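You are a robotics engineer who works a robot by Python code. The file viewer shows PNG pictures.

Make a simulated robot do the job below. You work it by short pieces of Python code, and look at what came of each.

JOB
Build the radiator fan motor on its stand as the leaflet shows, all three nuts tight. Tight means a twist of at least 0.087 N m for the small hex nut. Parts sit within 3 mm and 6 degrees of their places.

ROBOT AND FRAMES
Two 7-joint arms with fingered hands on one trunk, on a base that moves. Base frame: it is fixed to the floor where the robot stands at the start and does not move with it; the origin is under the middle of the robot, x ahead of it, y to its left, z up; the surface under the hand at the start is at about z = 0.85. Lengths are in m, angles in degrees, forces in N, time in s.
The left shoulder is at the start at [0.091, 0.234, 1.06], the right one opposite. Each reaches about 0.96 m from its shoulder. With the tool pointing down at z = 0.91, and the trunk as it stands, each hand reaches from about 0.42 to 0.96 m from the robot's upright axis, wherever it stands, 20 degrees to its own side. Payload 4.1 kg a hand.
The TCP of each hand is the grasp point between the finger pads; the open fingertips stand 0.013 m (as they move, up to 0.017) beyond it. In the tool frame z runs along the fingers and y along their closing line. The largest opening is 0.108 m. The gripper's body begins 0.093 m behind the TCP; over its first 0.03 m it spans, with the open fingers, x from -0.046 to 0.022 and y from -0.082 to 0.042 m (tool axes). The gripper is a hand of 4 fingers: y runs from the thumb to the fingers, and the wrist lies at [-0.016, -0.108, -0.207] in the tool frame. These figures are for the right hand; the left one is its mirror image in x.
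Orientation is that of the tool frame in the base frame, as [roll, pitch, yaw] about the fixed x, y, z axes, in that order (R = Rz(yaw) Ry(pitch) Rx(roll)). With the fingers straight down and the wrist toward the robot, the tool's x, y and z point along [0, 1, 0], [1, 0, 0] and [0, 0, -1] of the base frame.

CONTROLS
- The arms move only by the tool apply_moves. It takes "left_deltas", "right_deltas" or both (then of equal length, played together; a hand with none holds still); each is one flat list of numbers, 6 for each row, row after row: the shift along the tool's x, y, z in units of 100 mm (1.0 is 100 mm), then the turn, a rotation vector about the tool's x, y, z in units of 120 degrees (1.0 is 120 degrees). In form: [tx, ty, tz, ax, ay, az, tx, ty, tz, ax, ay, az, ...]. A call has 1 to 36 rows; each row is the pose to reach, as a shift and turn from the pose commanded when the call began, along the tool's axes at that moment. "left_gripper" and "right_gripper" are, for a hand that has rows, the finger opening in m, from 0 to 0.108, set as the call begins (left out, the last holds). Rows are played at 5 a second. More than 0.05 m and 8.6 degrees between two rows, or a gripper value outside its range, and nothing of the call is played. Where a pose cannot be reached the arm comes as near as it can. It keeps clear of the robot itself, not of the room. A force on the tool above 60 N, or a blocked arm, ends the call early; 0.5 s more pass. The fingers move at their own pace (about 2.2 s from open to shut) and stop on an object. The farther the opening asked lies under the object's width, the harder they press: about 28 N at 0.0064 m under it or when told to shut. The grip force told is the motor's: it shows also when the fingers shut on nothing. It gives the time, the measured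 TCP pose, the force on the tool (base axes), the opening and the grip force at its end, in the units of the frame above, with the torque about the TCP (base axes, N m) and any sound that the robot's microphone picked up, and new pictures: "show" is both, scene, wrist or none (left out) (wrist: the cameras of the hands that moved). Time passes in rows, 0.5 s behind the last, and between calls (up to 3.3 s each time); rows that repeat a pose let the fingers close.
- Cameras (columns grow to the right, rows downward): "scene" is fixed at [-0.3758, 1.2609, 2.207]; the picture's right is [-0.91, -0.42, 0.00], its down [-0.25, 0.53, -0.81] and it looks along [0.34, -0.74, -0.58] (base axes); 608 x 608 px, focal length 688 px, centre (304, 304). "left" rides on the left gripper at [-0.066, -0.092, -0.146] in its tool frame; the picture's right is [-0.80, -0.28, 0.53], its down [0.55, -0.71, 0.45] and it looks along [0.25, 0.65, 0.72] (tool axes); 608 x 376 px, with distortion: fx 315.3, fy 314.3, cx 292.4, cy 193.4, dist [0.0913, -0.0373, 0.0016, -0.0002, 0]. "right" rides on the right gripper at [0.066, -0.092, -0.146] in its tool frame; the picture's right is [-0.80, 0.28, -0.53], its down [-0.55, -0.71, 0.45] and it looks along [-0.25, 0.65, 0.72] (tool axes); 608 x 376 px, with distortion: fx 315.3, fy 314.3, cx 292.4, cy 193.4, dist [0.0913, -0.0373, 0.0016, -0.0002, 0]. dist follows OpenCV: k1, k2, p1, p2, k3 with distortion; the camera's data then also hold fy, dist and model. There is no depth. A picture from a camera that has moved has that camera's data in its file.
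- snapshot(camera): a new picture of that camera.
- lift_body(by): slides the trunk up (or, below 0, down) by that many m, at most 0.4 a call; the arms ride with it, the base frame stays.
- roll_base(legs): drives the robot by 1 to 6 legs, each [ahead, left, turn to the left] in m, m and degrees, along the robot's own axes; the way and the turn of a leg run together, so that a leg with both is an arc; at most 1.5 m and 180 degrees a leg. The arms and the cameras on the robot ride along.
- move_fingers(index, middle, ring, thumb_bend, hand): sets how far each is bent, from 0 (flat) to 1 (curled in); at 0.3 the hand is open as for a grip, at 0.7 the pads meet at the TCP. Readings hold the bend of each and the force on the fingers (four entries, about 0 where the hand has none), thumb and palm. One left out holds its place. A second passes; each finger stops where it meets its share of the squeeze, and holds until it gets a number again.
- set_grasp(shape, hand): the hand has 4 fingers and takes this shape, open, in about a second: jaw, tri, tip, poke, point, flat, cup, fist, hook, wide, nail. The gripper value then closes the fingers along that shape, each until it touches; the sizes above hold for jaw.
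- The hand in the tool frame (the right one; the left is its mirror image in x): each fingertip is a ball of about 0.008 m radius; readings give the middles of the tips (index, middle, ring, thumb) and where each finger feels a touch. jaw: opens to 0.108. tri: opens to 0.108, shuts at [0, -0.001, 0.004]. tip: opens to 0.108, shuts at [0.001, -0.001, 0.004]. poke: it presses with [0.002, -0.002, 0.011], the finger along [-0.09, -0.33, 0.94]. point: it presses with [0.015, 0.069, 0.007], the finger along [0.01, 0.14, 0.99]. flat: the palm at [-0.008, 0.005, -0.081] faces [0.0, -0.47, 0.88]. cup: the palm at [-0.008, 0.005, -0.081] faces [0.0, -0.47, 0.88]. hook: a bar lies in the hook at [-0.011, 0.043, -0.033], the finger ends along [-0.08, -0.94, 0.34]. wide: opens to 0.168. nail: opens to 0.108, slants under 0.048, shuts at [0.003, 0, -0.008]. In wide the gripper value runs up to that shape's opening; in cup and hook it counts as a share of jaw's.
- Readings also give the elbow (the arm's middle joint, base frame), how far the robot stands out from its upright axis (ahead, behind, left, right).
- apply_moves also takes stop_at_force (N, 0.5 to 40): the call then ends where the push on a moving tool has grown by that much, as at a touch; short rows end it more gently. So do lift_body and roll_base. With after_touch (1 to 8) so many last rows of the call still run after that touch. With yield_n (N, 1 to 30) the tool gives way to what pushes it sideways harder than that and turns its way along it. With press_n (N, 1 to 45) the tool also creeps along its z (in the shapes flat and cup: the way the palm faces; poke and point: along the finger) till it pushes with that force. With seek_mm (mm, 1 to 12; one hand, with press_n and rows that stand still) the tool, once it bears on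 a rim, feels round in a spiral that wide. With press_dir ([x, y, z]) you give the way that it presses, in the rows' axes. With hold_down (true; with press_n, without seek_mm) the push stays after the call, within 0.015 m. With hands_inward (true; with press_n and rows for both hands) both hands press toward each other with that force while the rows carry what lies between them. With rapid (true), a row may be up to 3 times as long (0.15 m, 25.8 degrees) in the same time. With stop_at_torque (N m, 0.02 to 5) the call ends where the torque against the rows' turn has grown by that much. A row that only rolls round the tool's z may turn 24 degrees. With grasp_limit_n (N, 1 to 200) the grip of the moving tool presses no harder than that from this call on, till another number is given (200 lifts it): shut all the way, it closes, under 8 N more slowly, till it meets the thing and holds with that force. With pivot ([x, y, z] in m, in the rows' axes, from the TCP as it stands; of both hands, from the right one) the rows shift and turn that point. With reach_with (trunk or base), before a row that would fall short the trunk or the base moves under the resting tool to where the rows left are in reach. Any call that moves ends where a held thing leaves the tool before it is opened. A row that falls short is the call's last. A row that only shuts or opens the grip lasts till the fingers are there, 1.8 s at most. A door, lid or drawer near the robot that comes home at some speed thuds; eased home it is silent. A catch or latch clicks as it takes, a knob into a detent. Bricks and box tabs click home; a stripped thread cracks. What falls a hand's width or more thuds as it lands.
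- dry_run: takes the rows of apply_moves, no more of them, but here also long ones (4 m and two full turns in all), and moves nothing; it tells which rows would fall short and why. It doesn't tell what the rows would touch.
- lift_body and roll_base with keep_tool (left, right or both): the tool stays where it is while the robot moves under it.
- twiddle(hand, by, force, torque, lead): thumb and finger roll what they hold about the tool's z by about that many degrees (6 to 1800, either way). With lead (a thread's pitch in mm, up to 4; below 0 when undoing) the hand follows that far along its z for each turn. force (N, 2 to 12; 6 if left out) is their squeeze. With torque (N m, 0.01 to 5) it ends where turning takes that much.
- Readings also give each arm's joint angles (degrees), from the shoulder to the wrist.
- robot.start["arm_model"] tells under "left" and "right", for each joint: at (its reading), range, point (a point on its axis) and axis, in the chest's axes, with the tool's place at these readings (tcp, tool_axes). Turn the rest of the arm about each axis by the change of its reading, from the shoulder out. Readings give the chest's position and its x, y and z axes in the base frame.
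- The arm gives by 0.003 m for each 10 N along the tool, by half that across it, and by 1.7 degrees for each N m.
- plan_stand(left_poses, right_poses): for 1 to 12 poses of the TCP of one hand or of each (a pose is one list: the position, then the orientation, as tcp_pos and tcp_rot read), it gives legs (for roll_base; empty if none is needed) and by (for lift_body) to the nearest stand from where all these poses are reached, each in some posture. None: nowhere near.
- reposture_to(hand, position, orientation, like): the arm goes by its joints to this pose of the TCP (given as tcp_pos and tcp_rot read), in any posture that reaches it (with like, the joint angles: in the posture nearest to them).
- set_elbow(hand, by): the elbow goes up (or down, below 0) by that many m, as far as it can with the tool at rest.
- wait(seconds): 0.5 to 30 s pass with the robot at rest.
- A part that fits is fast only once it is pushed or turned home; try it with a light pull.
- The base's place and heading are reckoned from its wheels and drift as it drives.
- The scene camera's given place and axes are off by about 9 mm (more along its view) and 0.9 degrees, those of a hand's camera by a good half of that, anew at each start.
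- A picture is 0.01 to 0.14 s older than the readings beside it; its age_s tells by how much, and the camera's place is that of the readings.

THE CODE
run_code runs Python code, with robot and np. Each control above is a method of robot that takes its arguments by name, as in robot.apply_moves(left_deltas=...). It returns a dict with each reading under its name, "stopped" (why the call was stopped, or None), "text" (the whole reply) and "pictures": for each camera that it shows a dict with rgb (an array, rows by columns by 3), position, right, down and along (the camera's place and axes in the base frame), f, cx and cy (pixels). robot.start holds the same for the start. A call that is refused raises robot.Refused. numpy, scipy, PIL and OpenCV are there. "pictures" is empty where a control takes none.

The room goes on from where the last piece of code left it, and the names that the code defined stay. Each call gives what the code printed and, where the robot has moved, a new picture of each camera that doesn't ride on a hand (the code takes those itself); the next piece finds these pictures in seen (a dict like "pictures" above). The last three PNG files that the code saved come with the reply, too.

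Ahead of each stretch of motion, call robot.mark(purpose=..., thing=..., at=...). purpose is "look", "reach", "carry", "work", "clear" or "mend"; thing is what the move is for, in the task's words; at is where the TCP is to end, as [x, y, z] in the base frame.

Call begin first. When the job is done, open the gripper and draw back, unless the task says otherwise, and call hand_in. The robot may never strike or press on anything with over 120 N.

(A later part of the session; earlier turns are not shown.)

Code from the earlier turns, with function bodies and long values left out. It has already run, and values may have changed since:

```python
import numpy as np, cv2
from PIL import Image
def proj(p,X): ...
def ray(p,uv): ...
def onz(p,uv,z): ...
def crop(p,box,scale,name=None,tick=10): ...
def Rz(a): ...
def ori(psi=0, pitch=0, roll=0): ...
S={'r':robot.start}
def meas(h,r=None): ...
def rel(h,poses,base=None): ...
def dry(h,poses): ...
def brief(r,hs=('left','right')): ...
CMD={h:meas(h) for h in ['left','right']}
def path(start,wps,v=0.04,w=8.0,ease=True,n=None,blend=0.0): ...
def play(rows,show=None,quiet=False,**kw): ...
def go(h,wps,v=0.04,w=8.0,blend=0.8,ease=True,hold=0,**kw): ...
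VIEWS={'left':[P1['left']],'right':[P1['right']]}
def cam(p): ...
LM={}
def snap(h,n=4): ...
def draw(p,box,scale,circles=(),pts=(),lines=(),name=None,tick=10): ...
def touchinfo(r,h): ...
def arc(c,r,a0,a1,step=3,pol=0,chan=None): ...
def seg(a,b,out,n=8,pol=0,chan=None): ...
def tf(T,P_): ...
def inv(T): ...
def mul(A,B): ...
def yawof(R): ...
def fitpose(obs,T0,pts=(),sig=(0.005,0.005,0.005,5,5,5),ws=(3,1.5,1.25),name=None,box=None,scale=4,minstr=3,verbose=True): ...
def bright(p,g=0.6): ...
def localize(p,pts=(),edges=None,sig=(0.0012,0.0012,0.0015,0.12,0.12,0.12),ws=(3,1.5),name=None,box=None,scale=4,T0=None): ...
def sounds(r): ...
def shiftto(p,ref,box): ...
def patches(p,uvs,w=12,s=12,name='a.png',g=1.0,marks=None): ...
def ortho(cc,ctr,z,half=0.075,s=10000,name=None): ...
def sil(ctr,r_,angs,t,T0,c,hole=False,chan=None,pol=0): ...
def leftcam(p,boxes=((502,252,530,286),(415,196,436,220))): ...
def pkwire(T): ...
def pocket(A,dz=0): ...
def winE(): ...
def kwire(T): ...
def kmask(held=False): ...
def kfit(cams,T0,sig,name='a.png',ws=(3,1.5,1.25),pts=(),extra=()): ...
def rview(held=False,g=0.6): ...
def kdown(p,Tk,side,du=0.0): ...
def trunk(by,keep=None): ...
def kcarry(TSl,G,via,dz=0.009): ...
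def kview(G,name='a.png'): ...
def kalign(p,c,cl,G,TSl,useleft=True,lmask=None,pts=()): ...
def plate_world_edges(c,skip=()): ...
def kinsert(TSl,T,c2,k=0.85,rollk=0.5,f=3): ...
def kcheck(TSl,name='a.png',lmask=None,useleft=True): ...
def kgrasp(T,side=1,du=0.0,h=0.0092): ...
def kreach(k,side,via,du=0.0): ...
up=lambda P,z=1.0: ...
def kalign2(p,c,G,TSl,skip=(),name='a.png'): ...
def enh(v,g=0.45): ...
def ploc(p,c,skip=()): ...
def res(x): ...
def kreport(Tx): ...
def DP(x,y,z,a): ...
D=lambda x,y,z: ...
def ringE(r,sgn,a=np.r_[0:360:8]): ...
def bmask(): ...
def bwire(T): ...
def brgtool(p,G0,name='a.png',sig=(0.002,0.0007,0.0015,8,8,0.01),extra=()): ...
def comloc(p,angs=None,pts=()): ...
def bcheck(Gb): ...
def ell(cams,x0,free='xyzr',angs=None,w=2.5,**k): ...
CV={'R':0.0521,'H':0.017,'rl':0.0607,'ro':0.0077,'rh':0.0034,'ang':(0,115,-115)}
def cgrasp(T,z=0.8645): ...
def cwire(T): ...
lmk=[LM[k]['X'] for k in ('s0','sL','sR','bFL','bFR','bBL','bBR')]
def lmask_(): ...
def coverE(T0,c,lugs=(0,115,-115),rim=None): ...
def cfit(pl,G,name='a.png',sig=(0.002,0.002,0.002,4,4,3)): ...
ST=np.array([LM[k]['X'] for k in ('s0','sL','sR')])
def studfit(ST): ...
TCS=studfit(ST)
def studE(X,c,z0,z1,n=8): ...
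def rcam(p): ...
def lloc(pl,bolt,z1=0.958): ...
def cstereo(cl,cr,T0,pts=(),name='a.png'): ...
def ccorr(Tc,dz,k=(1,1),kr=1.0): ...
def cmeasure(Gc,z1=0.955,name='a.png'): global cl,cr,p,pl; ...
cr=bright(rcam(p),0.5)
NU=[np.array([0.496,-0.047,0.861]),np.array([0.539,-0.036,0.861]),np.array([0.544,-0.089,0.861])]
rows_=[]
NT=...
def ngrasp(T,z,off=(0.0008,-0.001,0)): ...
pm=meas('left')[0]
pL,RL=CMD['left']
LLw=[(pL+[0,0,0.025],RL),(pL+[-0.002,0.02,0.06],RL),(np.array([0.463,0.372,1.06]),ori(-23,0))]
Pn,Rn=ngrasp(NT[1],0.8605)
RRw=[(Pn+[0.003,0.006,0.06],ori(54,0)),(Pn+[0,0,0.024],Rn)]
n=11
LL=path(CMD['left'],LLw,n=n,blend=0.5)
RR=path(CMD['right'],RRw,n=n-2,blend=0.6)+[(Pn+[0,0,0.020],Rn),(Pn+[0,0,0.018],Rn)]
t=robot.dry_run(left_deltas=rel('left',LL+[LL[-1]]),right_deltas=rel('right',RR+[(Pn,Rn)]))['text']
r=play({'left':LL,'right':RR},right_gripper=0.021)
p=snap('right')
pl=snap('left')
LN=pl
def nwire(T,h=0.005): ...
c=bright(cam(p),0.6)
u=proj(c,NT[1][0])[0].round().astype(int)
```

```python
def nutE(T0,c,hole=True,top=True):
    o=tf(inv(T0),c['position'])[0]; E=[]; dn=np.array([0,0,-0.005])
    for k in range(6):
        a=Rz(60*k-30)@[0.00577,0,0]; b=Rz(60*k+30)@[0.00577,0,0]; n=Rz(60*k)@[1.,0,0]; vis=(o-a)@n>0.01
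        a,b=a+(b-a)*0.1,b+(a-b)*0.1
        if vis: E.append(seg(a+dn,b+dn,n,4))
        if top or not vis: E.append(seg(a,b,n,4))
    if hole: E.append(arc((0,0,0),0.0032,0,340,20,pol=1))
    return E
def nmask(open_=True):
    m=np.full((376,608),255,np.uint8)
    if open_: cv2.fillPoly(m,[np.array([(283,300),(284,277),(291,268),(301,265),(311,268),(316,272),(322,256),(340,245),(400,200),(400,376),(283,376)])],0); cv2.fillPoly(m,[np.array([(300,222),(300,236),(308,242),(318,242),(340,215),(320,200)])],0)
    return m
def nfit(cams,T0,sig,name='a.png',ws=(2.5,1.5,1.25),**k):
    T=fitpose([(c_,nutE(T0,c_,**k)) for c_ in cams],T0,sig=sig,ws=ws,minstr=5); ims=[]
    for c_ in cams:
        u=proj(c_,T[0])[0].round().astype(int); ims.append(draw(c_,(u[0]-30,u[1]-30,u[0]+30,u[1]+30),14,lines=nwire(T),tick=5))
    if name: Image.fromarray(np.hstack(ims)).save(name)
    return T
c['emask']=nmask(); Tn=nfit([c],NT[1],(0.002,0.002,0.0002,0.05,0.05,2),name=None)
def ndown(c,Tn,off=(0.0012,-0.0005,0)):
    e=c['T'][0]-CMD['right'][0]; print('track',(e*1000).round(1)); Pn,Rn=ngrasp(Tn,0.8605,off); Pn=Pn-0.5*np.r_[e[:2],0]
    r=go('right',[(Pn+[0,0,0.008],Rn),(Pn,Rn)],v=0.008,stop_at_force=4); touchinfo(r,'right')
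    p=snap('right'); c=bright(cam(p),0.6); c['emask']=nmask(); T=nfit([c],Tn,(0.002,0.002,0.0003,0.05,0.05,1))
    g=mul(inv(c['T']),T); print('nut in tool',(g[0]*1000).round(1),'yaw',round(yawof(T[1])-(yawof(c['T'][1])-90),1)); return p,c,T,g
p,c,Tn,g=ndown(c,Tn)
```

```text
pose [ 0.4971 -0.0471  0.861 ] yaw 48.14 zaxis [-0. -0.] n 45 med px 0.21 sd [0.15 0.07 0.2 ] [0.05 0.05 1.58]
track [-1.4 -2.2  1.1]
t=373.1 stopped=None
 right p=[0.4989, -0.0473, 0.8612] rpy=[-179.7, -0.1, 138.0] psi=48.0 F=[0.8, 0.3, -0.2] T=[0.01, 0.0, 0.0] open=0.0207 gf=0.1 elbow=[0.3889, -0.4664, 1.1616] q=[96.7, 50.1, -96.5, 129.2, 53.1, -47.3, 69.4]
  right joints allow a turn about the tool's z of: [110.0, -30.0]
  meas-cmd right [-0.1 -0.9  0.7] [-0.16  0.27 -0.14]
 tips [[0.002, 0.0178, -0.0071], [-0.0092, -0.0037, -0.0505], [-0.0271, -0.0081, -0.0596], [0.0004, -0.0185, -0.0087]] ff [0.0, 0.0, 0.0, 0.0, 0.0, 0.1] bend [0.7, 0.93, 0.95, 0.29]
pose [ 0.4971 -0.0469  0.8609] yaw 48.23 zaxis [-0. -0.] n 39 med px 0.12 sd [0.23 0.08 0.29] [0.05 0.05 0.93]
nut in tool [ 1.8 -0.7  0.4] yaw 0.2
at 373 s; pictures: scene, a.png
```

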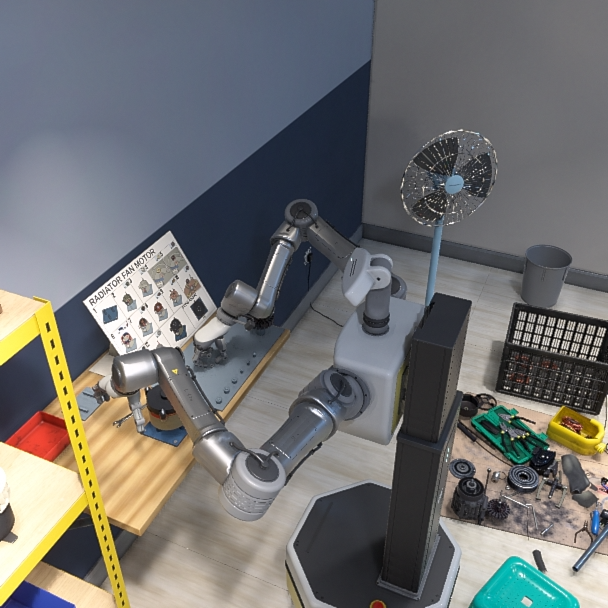

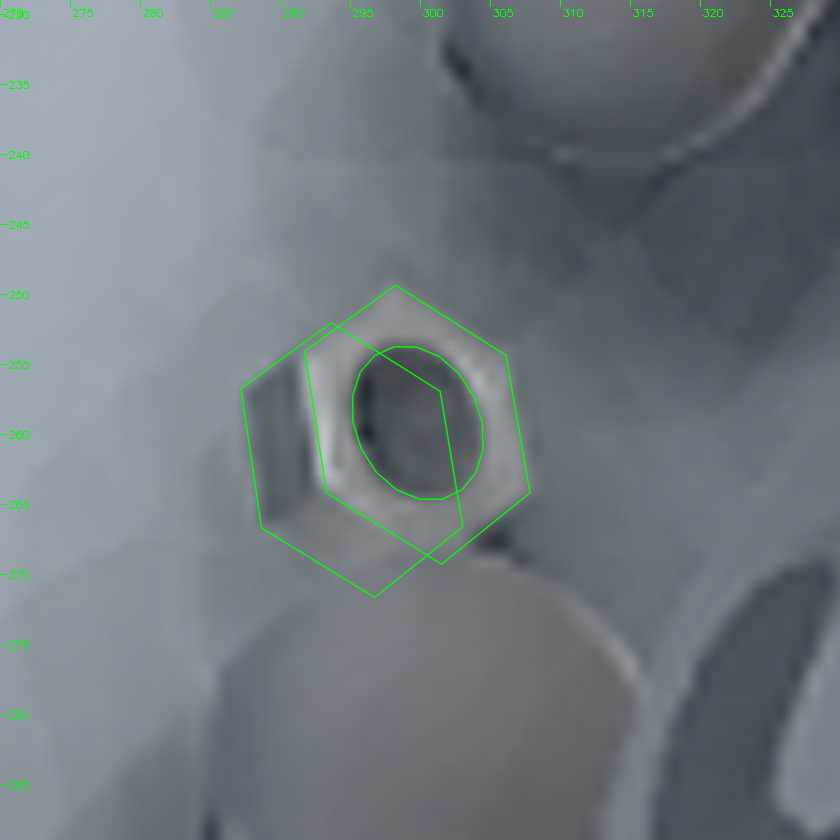

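```python
def npick(g,want=(0.002,-0.0003)):
    p0,R_=CMD['right']; d=np.clip(g[0][:2]-want,-0.002,0.002); p1=p0+R_@np.r_[d,0]*0.8
    r=play({'right':[(p1,R_)]*5},press_n=3); touchinfo(r,'right')
    r=play({'right':[CMD['right']]*7},press_n=3,right_gripper=0.0,grasp_limit_n=5); touchinfo(r,'right'); return r
r=npick(g)
p=snap('right'); c=bright(cam(p),0.6); Image.fromarray(draw(c,(270,215,340,290),12,lines=nwire(Tn),tick=5)).save('a.png')
```

```text
CMD reset to measured
t=374.6 stopped=None
 right p=[0.4986, -0.048, 0.8565] rpy=[-179.9, 0.1, 137.9] psi=47.9 F=[0.5, 1.4, 3.1] T=[0.01, -0.03, -0.01] open=0.0211 gf=0.1 elbow=[0.3898, -0.4678, 1.1578] q=[96.0, 49.9, -96.5, 129.1, 52.0, -47.4, 69.7]
  left_mean force: [-0.16, 0.0, -0.02]
  right_mean force: [0.48, 0.29, 1.3]
  right_touch: [[0.0057, 0.0149, 0.0005], None, None, None]
  right joints allow a turn about the tool's z of: [110.0, -30.0]
  meas-cmd right [0. 0. 0.] [0. 0. 0.]
 tips [[0.0026, 0.0179, -0.0081], [-0.0092, -0.0037, -0.0505], [-0.0271, -0.0081, -0.0596], [0.0004, -0.0185, -0.0087]] ff [2.8, 0.0, 0.0, 0.0, 0.1, 0.1] bend [0.71, 0.93, 0.95, 0.29]
  CMD reset to measured
t=377.3 stopped=None
 right p=[0.4985, -0.0484, 0.8569] rpy=[-179.8, 0.1, 137.9] psi=47.9 F=[-0.9, -0.7, 4.6] T=[0.03, 0.02, 0.02] open=0.0042 gf=4.8 elbow=[0.3898, -0.4678, 1.1578] q=[96.1, 49.9, -96.5, 129.1, 52.3, -47.5, 69.6]
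  left_mean force: [0.06, -0.01, 0.28]
  right_mean force: [-0.3, -0.19, 3.35]
  right_touch: [[0.0015, 0.0054, -0.0029], None, None, [0.0, -0.0042, -0.0024]]
  right joints allow a turn about the tool's z of: [110.0, -30.0]
  meas-cmd right [0. 0. 0.] [0. 0. 0.]
 tips [[0.0029, 0.0102, -0.0078], [-0.0089, -0.0024, -0.0619], [-0.0274, -0.0065, -0.0693], [0.0025, -0.01, -0.0094]] ff [4.6, 0.2, 0.0, 0.0, 6.3, 0.0] bend [0.73, 1.0, 1.0, 0.28]
at 377 s; pictures: scene, a.png
```

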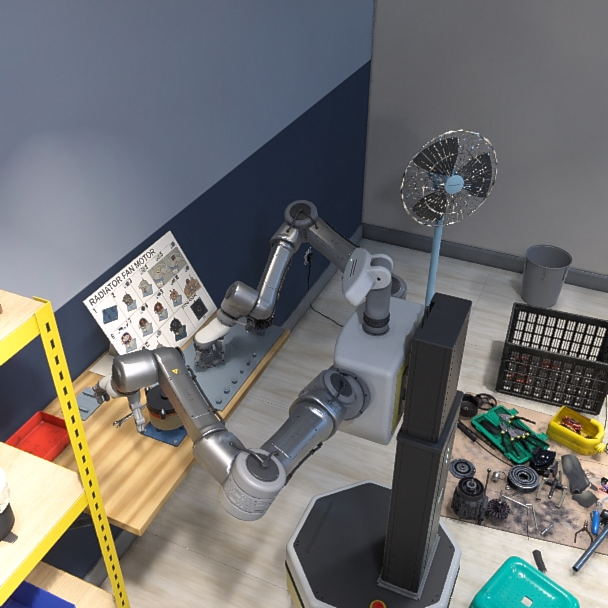

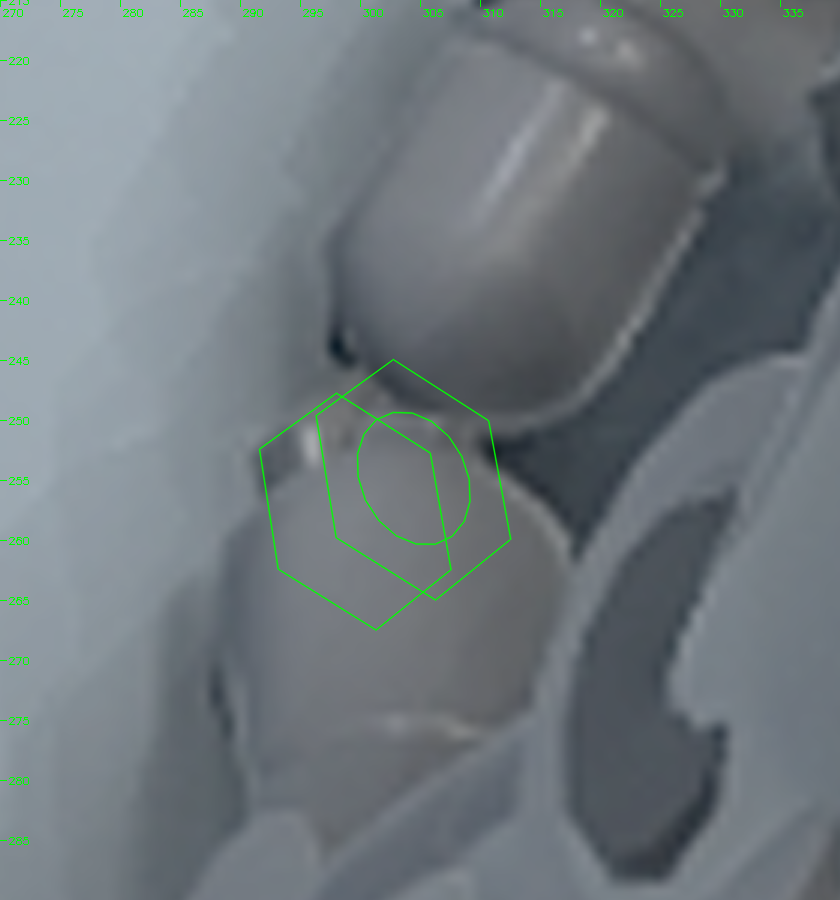

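```python
NP0=p
robot.mark(purpose='carry',thing='hex nut',at=[0.455,0.255,0.967])
p0,R_=CMD['right']
r=play({'right':[(p0+[0,0,z],R_) for z in (0.003,0.009,0.017,0.025)]}); touchinfo(r,'right')
p=snap('right'); Image.fromarray(np.hstack([crop(bright(v,0.55),(275,225,330,280),16,tick=5) for v in (NP0,p)])).save('a.png')
# stud positions now, from the left view
cl0=cam(LN); patches(bright(cl0,0.6),[(413,93),(460,175),(561,60),(415,190),(505,237)],w=12,s=16,name='b.png')
```

```text
t=378.8 stopped=None
 right p=[0.4981, -0.047, 0.8807] rpy=[-179.8, 0.1, 137.9] psi=47.9 F=[0.1, -0.3, -0.5] T=[0.02, 0.01, 0.0] open=0.003 gf=5.1 elbow=[0.3851, -0.468, 1.1762] q=[98.9, 50.9, -95.3, 129.4, 56.9, -47.5, 68.0]
  right_touch: [[-0.0003, 0.006, -0.0009], None, None, [-0.0013, -0.004, -0.001]]
  right joints allow a turn about the tool's z of: [140.0, -30.0]
  meas-cmd right [-0.4  1.4 -1.2] [0. 0. 0.]
 tips [[0.0029, 0.0102, -0.0078], [-0.0089, -0.0024, -0.0619], [-0.027, -0.0047, -0.0693], [0.0015, -0.0092, -0.0085]] ff [3.8, 0.0, 0.0, 0.1, 4.0, 0.0] bend [0.73, 1.0, 1.0, 0.28]
at 379 s; pictures: scene, a.png, b.png
```

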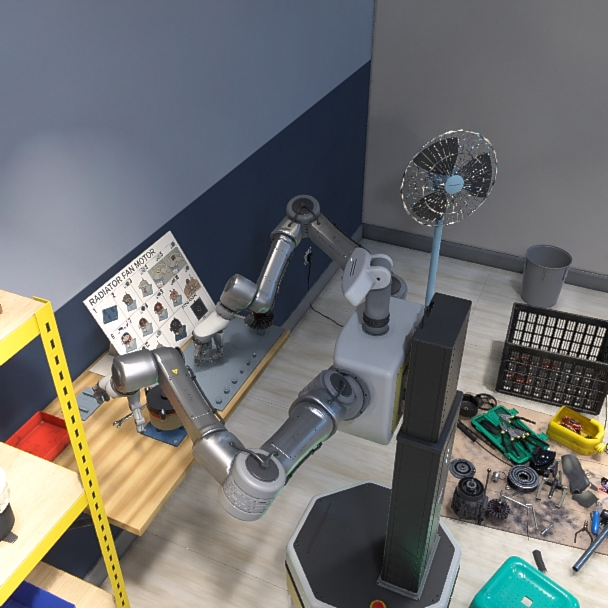

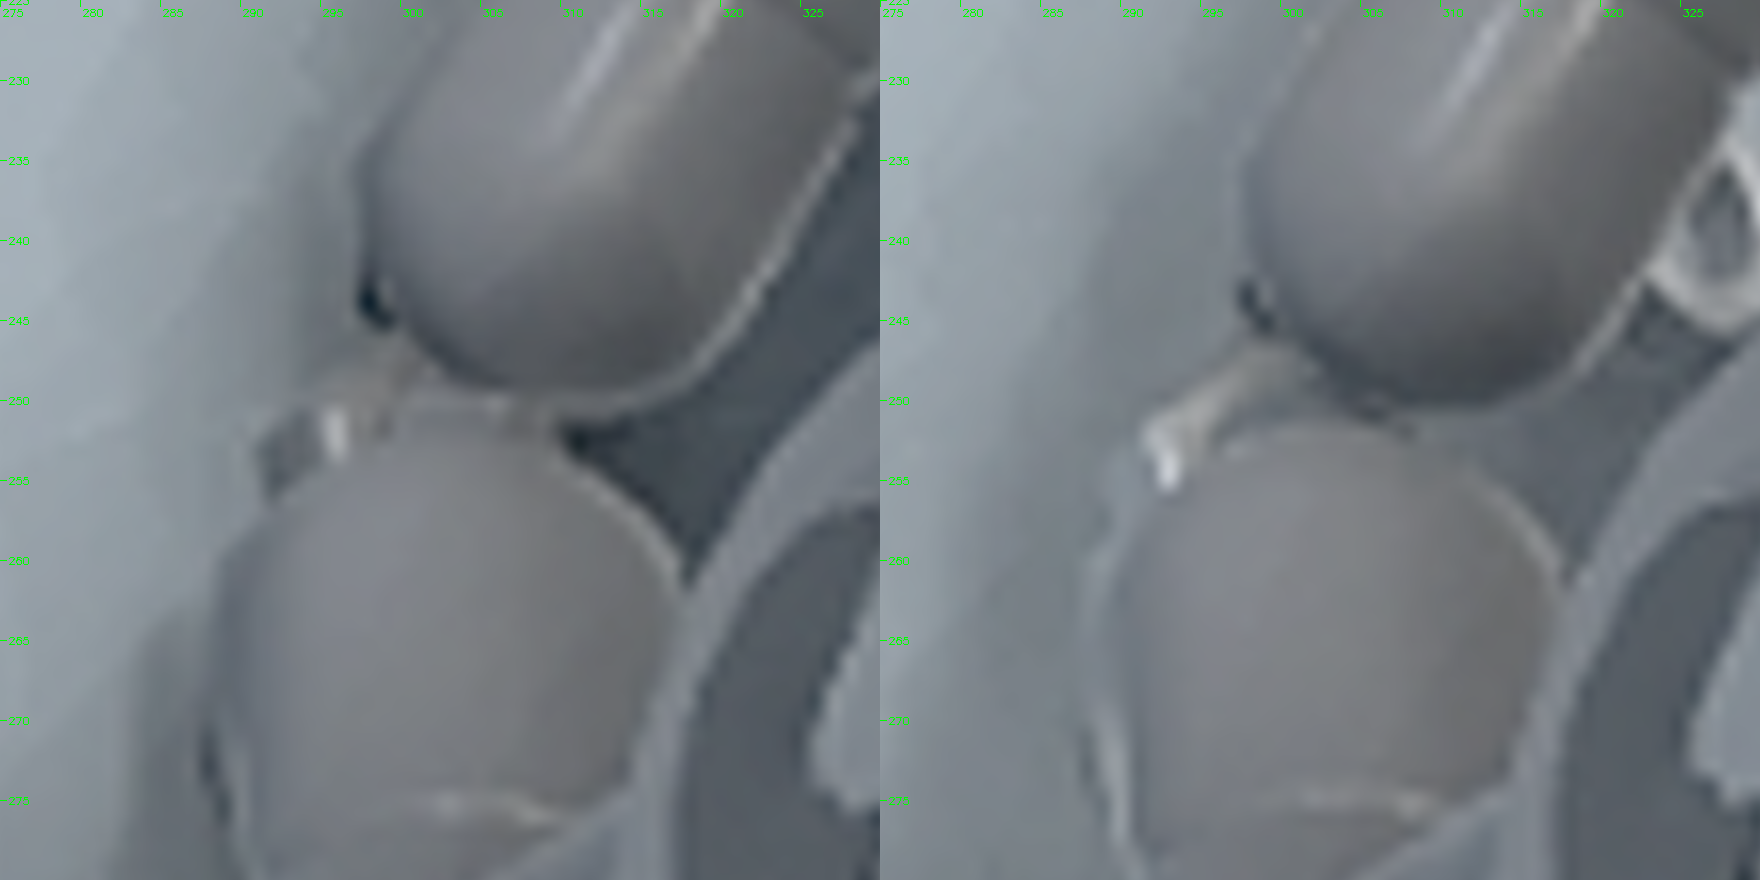

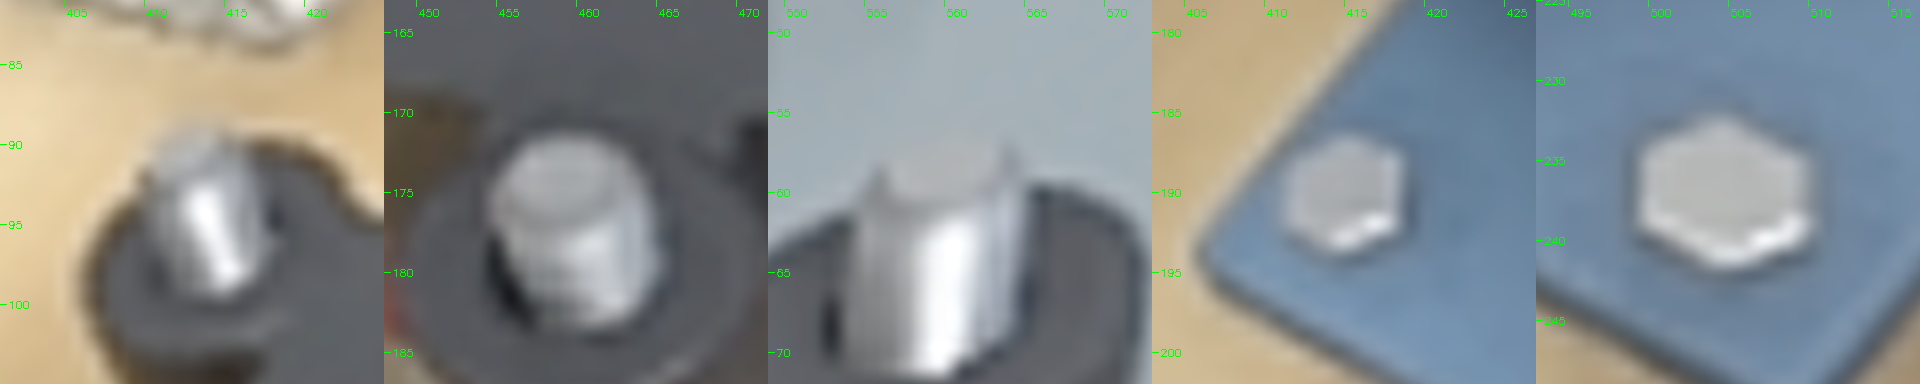

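```python
NP1=p
LN.pop('Tfit',None)
cl0=localize(LN,pts=[('bBL',(414.9,189.7)),('bFL',(504.6,236.6))],sig=(0.001,0.001,0.001,0.15,0.15,0.15))
TIPUV={'s0':(412.9,90.5),'sL':(459.0,173.8),'sR':(560.1,58.3)}
STN={k:onz(cl0,np.array([uv]),0.966)[0] for k,uv in TIPUV.items()}; print({k:v.round(4) for k,v in STN.items()})
TCN=studfit(np.array([STN[k] for k in ('s0','sL','sR')]))
cb=bright(cl0,0.6); TCN=fitpose([(cb,[sil((0,0,0),CV['R'],np.r_[np.arange(-103,-11,3),np.arange(12,30,3)],CV['H'],TCN,cb,pol=1),arc((0,0,0),CV['R'],60,100,3),arc((0,0,0),CV['R'],135,225,3)])],TCN,sig=(0.001,0.001,0.002,1,1,0.01),name='b.png',box=(400,50,600,210),scale=5)
GN=np.array([0.0018,0.0009,0.0028])   # nut bottom centre in the tool
def ncarry(k,psi=45,gap=0.005):
    Rr=ori(psi,0); Ph=STN[k]+[0,0,gap]-Rr@GN; p0,R_=CMD['right']
    wps=[(np.r_[p0[:2]+[-0.004,0.02],0.93],R_),(np.array([0.7*p0[0]+0.3*Ph[0]-0.01,0.075,0.992]),Rr),(Ph+[0.002,-0.02,0.02],Rr),(Ph+[0,0,0.008],Rr)]
    ps=path(CMD['right'],wps,0.028,6,blend=0.8)+[(Ph+[0,0,0.002],Rr),(Ph,Rr)]
    t=dry('right',ps+[(Ph-[0,0,0.016],Rr)]); print(len(ps),t[:100]); assert t.startswith('every row')
    r=play({'right':ps}); touchinfo(r,'right'); return r
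def lcam(pl):
    sh=[shiftto(pl,LN,b) for b in ((495,227,516,247),(405,180,425,200),(350,160,375,178))]; d=np.mean([s for s,m in sh if m>0.7],0); c=dict(cam(LN)); c['rgb']=pl['rgb']; c['cx']+=d[0]; c['cy']+=d[1]; print('lshift',d.round(2),[round(m,2) for s,m in sh]); return c
def nview(k,name='a.png',T=None):
    p=snap('right'); pl=snap('left'); c=bright(cam(p),0.5); cl=bright(lcam(pl),0.5); ims=[]
    T=T or (tf(c['T'],GN-[0,0,0.005])[0],Rz(yawof(c['T'][1])-90))
    for q in (c,cl):
        u=proj(q,STN[k]+[0,0,0.002])[0].round().astype(int); b=(u[0]-25,u[1]-25,u[0]+25,u[1]+25)
        ims.append(np.vstack([crop(q,b,14,tick=5),draw(q,b,14,lines=nwire(T),circles=[tuple(STN[k])+(0.0025,)],tick=5)]))
    Image.fromarray(np.hstack(ims)).save(name); return p,pl,c,cl,T
r=ncarry('sL'); p,pl,c,cl,T=nview('sL')
```

```text
localize d [-0.5  0.7  0.1] [0.05 0.02 0.  ] res [[-0.2, -0.0], [0.1, 0.1]]
{'s0': array([0.5402, 0.1993, 0.966 ]), 'sL': array([0.4552, 0.2565, 0.966 ]), 'sR': array([0.4526, 0.1459, 0.966 ])}
[ 0.4795  0.2006 -1.2699] [ 0.04 -0.06 -0.07 -0.28  0.03  0.33]
pose [0.4792 0.202  0.9587] yaw -1.27 zaxis [-0.08  0.06] n 77 med px 0.09 sd [0.15 0.23 0.37] [0.18 0.16 0.01]
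16 every row is in reach
right fingertips at the last pose, as now bent (base frame): [[0.46, 0.264, 0.
t=382.5 stopped=None
 right p=[0.4539, 0.2542, 0.9724] rpy=[179.8, -0.1, 135.4] psi=45.4 F=[-0.4, 0.8, -0.3] T=[0.0, 0.01, -0.02] open=0.003 gf=4.9 elbow=[0.3734, -0.177, 1.2374] q=[119.6, 11.1, -86.4, 94.8, 77.4, -54.7, 74.8]
  right_touch: [[0.0, 0.0056, -0.0016], None, None, [-0.0008, -0.0041, -0.0007]]
  right joints allow a turn about the tool's z of: [30.0, -100.0]
  meas-cmd right [-1.9 -0.4 -1.4] [ 0.21 -0.07  0.4 ]
 tips [[0.0029, 0.0102, -0.0078], [-0.0089, -0.0024, -0.0619], [-0.027, -0.0047, -0.0693], [0.0015, -0.0092, -0.0085]] ff [3.8, 0.0, 0.1, 0.1, 3.6, 0.0] bend [0.73, 1.0, 1.0, 0.28]
lshift [-0.07  0.3 ] [0.93, 0.77, 0.9]
at 382 s; pictures: scene, b.png, a.png
```

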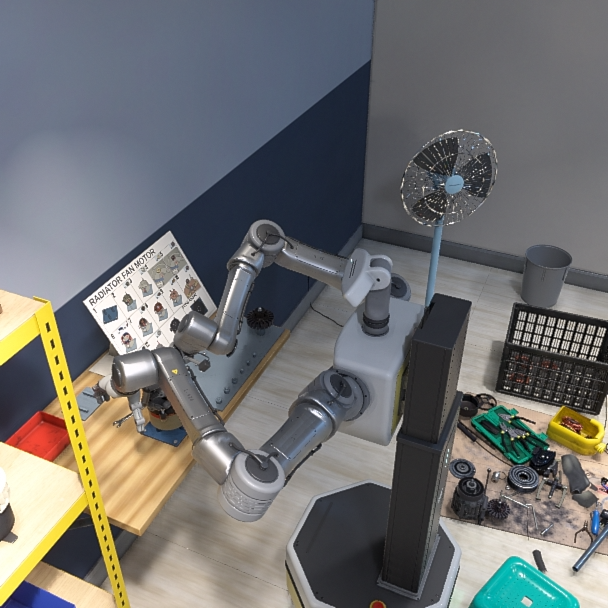

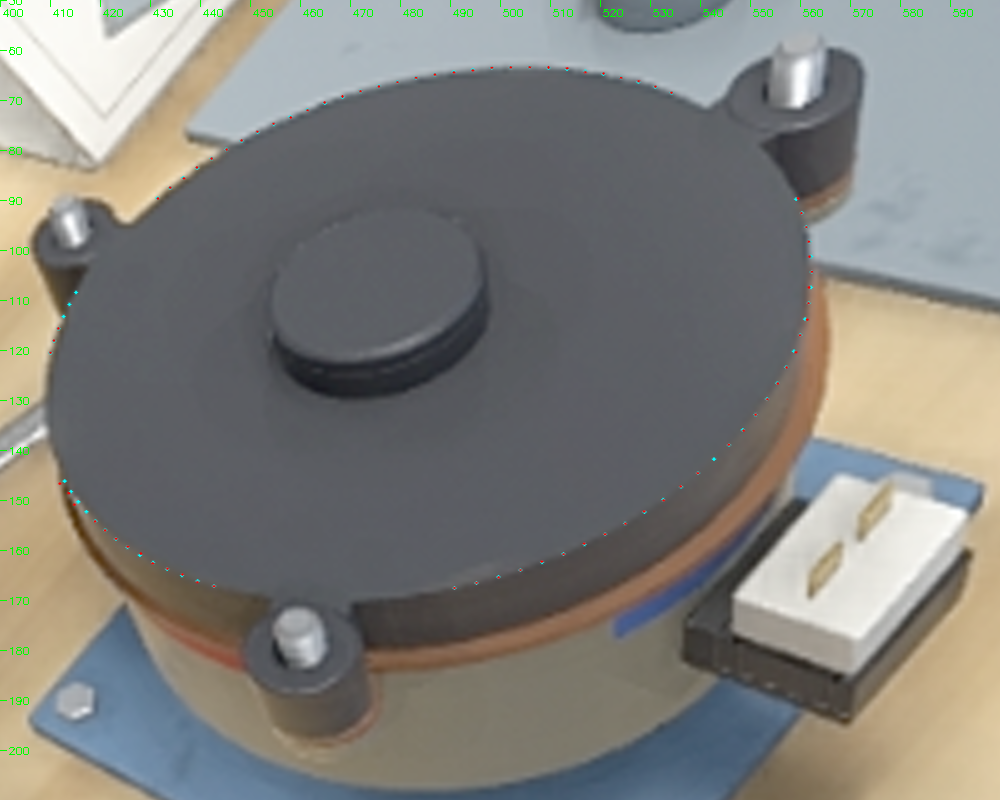

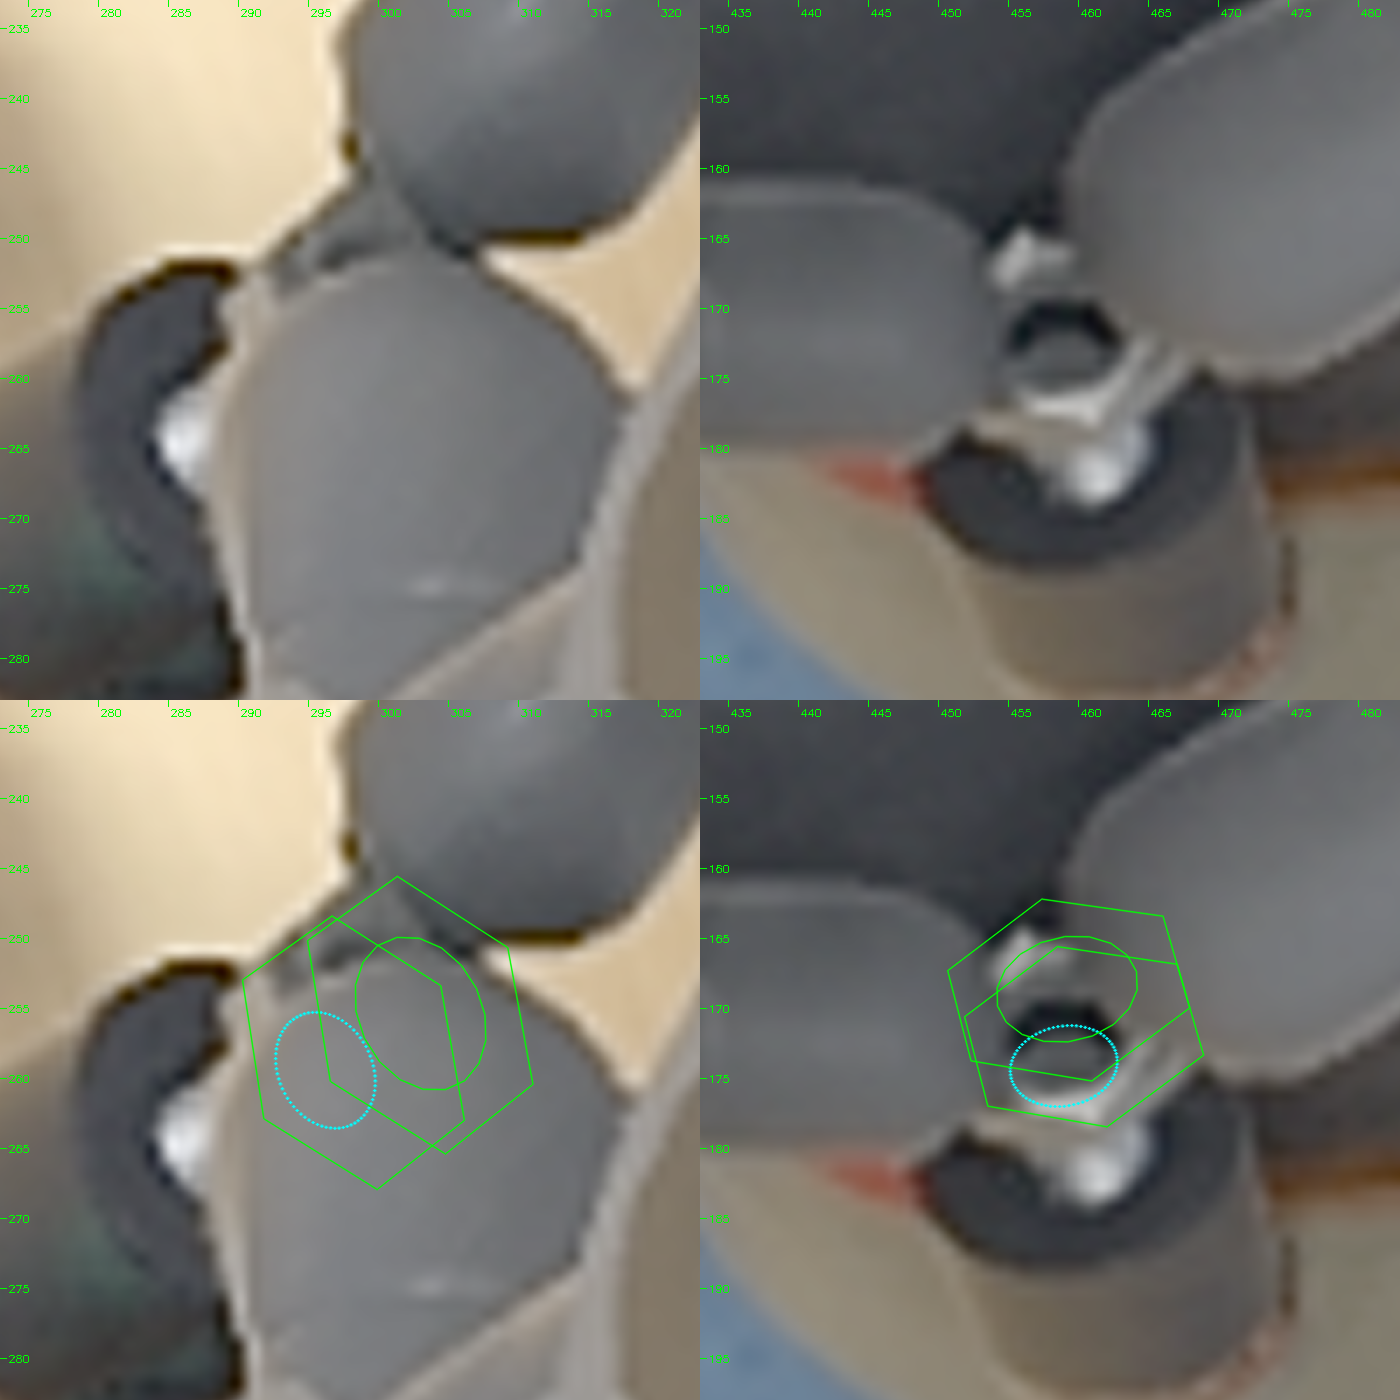

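```python
Image.fromarray(draw(bright(cam(p),0.6),(130,180,400,376),6,pts=[LM[k]['X'] for k in ('bFL','bFR','bBL')]+list(STN.values()),lines=cwire(TCN))).save('a.png')
Image.fromarray(np.hstack([crop(bright(v,0.45),(280,238,315,273),18,tick=5) for v in (NP1,p)]+[crop(bright(pl,0.45),(442,155,477,190),18,tick=5)])).save('b.png')
```

```text
at 382 s; pictures: a.png, b.png
```

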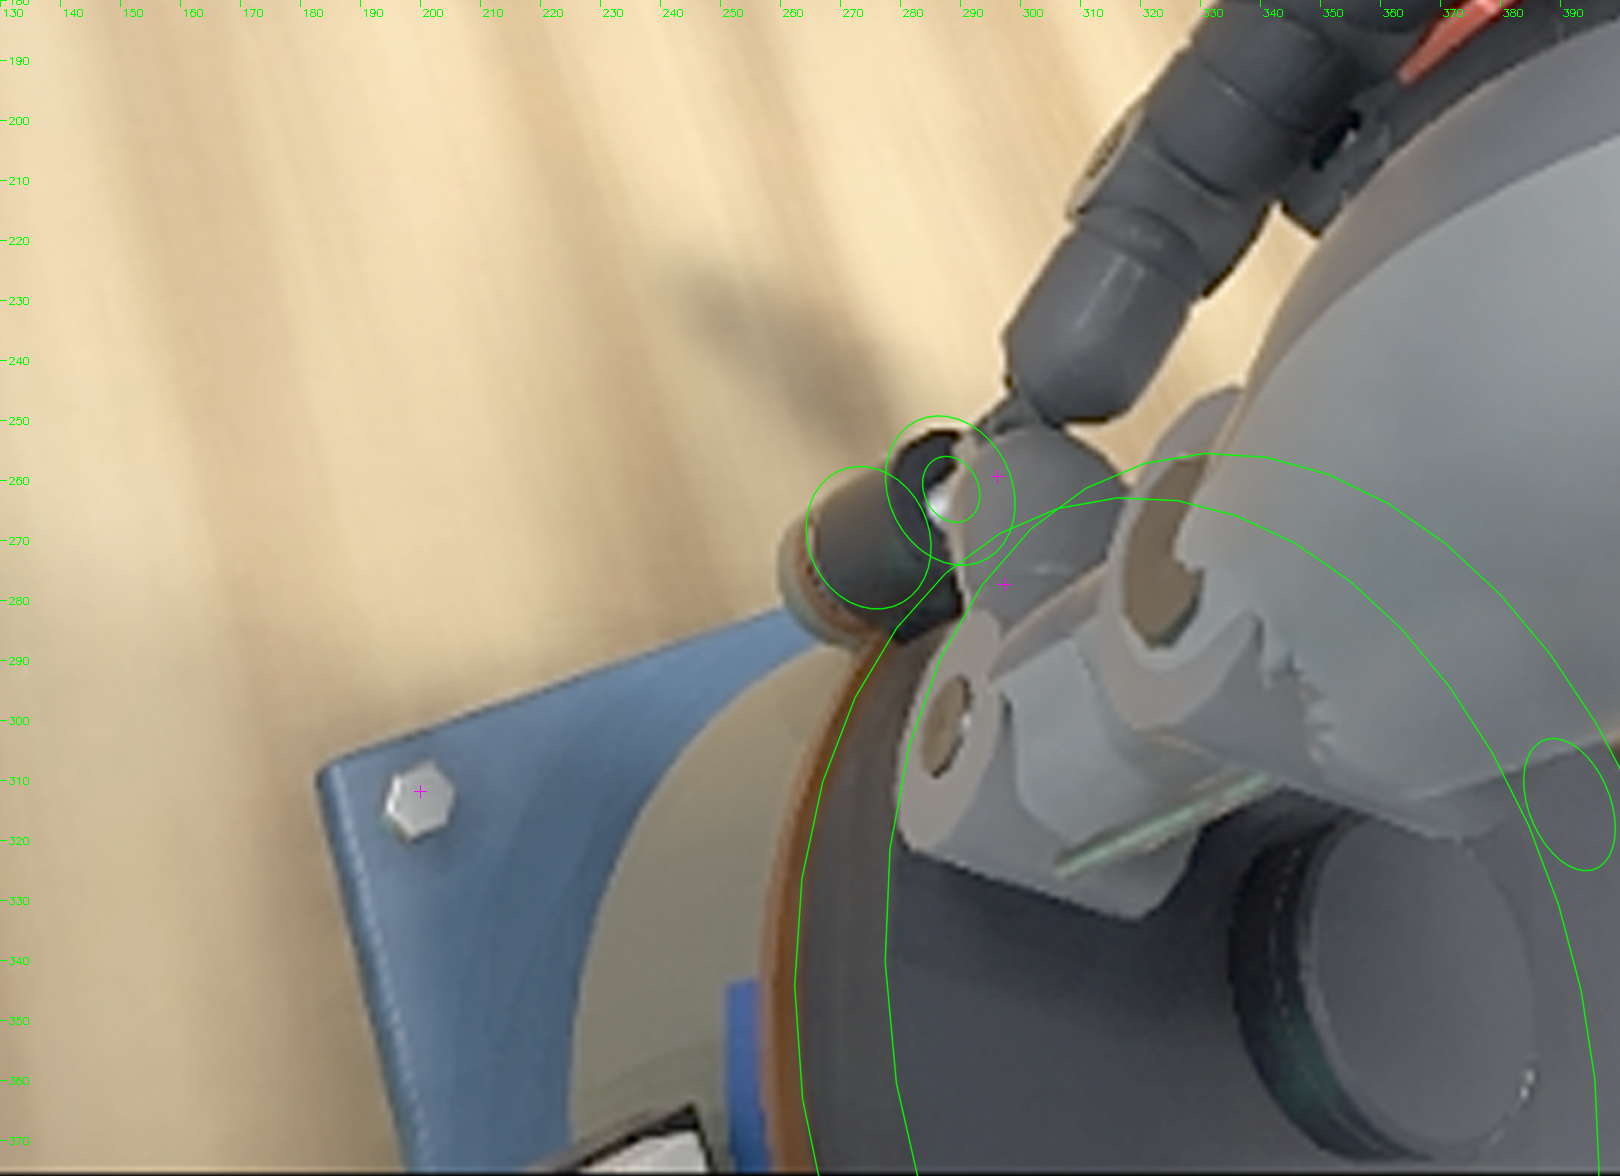

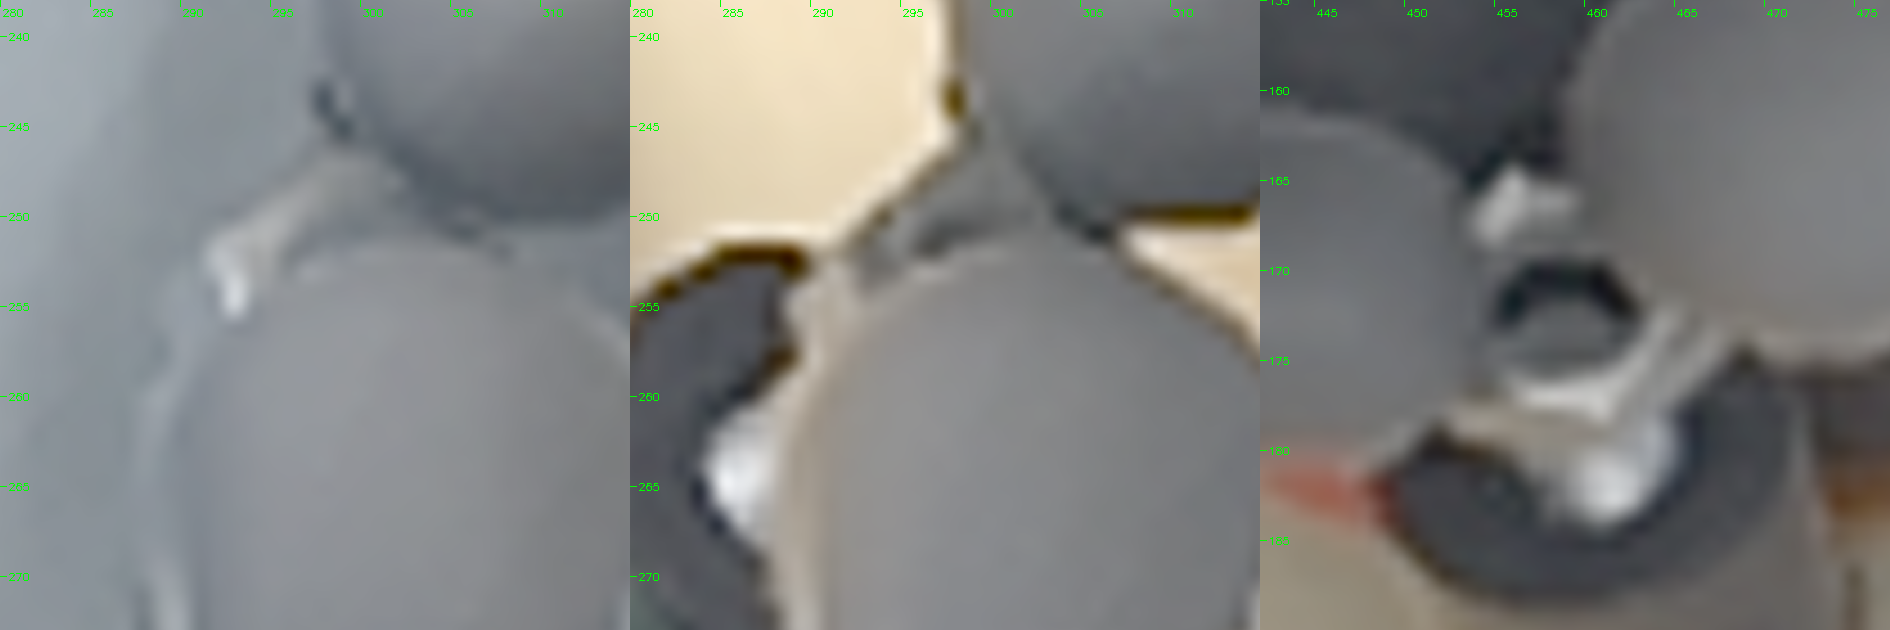

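```python
cb=bright(cam(LN),0.5); oL=lambda A:Rz(A)@np.array([CV['rl'],0,0])
def coverE2(T0,c):
    E=[sil((0,0,0),CV['R'],np.r_[np.arange(-103,-11,3),np.arange(12,30,3)],CV['H'],T0,c,pol=1),arc((0,0,0),CV['R'],60,100,3),arc((0,0,0),CV['R'],135,225,3)]
    E+=[arc(oL(0),CV['ro'],-100,100,12),arc(oL(115),CV['ro'],30,200,12),arc(oL(-115),CV['ro'],-210,-120,12),arc(oL(-115),CV['ro'],-70,-20,12)]
    return E
for zf in (0.9565,0.9575,0.9585):
    T_=fitpose([(cb,coverE2(TCN,cb))],(np.r_[onz(cb,proj(cb,TCN[0]),zf)[0]],TCN[1]),sig=(0.002,0.002,0.0001,0.1,0.1,1))
    out=[]
    for k,A in zip(('s0','sL','sR'),CV['ang']):
        X=tf(T_,oL(A))[0]; d=ray(cb,np.array(TIPUV[k]))[0]; o=cb['position']; t=((X[:2]-o[:2])@d[:2])/(d[:2]@d[:2]); Y=o+t*d; out.append(((Y-X)*1000).round(1))
    print(out)
TCN=fitpose([(cb,coverE2(TCN,cb))],(np.r_[onz(cb,proj(cb,TCN[0]),0.9572)[0]],TCN[1]),sig=(0.002,0.002,0.0001,0.1,0.1,1),name='c.png',box=(400,50,600,210),scale=5)
def rloc(p,pts=(),rim=np.r_[130:200:2],lug=115,name='b.png',extra=()):
    pb=bright(p,0.5); pb.pop('Tfit',None); c=cam(pb); m=np.full((376,608),255,np.uint8)
    cv2.fillPoly(m,[np.array([(608,140),(450,98),(390,100),(340,160),(305,205),(295,236),(296,245),(287,250),(285,262),(287,282),(277,300),(277,324),(320,336),(334,314),(372,322),(420,376),(608,376)])],0)
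    E=[sil((0,0,0),CV['R'],rim,CV['H'],TCN,c),arc((0,0,0),CV['R'],rim[0],rim[-1],2),sil(oL(lug),CV['ro'],lug+np.arange(-120,121,8),CV['H'],TCN,c),arc(oL(lug),CV['ro'],lug-120,lug+120,8),arc((0,0,0.0095),0.0138,0,350,10),sil((0,0,0.0095),0.0145,np.r_[0:360:10],0.0095,TCN,c)][:4]
    W=[]
    for e in E:
        e=dict(e,P=tf(TCN,e['P']),T=e['T']@TCN[1].T,O=e['O']@TCN[1].T); u=proj(c,e['P']).round().astype(int); ok=(u[:,0]>3)&(u[:,0]<604)&(u[:,1]>3)&(u[:,1]<372); u=np.clip(u,0,[607,375]); ok&=m[u[:,1],u[:,0]]>0
        for k in 'PTO': e[k]=e[k][ok]
        if ok.any(): W.append(e)
    c2=localize(pb,pts=pts,edges=W,sig=(0.002,0.002,0.0012,0.15,0.15,0.3),ws=(3,2,1.5,1.25),name=name,box=(180,200,400,376),scale=5); p['Tfit']=pb['Tfit']; return c2
c2=rloc(p,pts=[('bFL',(200.0,313.3))])
```

```text
pose [0.4799 0.2009 0.9568] yaw -1.83 zaxis [-0.28  0.39] n 112 med px 0.27 sd [0.06 0.08 0.09] [0.08 0.08 0.09]
[array([0. , 0. , 8.4]), array([-0.5, -0.6,  8.9]), array([-0.2, -0.1,  9.9])]
pose [0.4796 0.2015 0.9577] yaw -1.79 zaxis [-0.22  0.26] n 114 med px 0.17 sd [0.06 0.08 0.09] [0.07 0.08 0.08]
[array([-0.1, -0.2,  8.2]), array([-0.6, -0.7,  9. ]), array([-0.2, -0.1,  9.7])]
pose [0.4792 0.202  0.9586] yaw -1.75 zaxis [-0.13  0.11] n 116 med px 0.12 sd [0.06 0.07 0.09] [0.07 0.07 0.08]
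[array([-0.3, -0.4,  8. ]), array([-0.7, -0.8,  9. ]), array([-0.2, -0.1,  9.5])]
pose [0.4797 0.2013 0.9574] yaw -1.80 zaxis [-0.24  0.31] n 114 med px 0.20 sd [0.06 0.08 0.09] [0.08 0.08 0.08]
localize d [ 0.3  0.8 -0.7] [ 0.03 -0.06 -0.23] res [[0.2, 0.0]]
at 382 s; pictures: c.png, b.png
```

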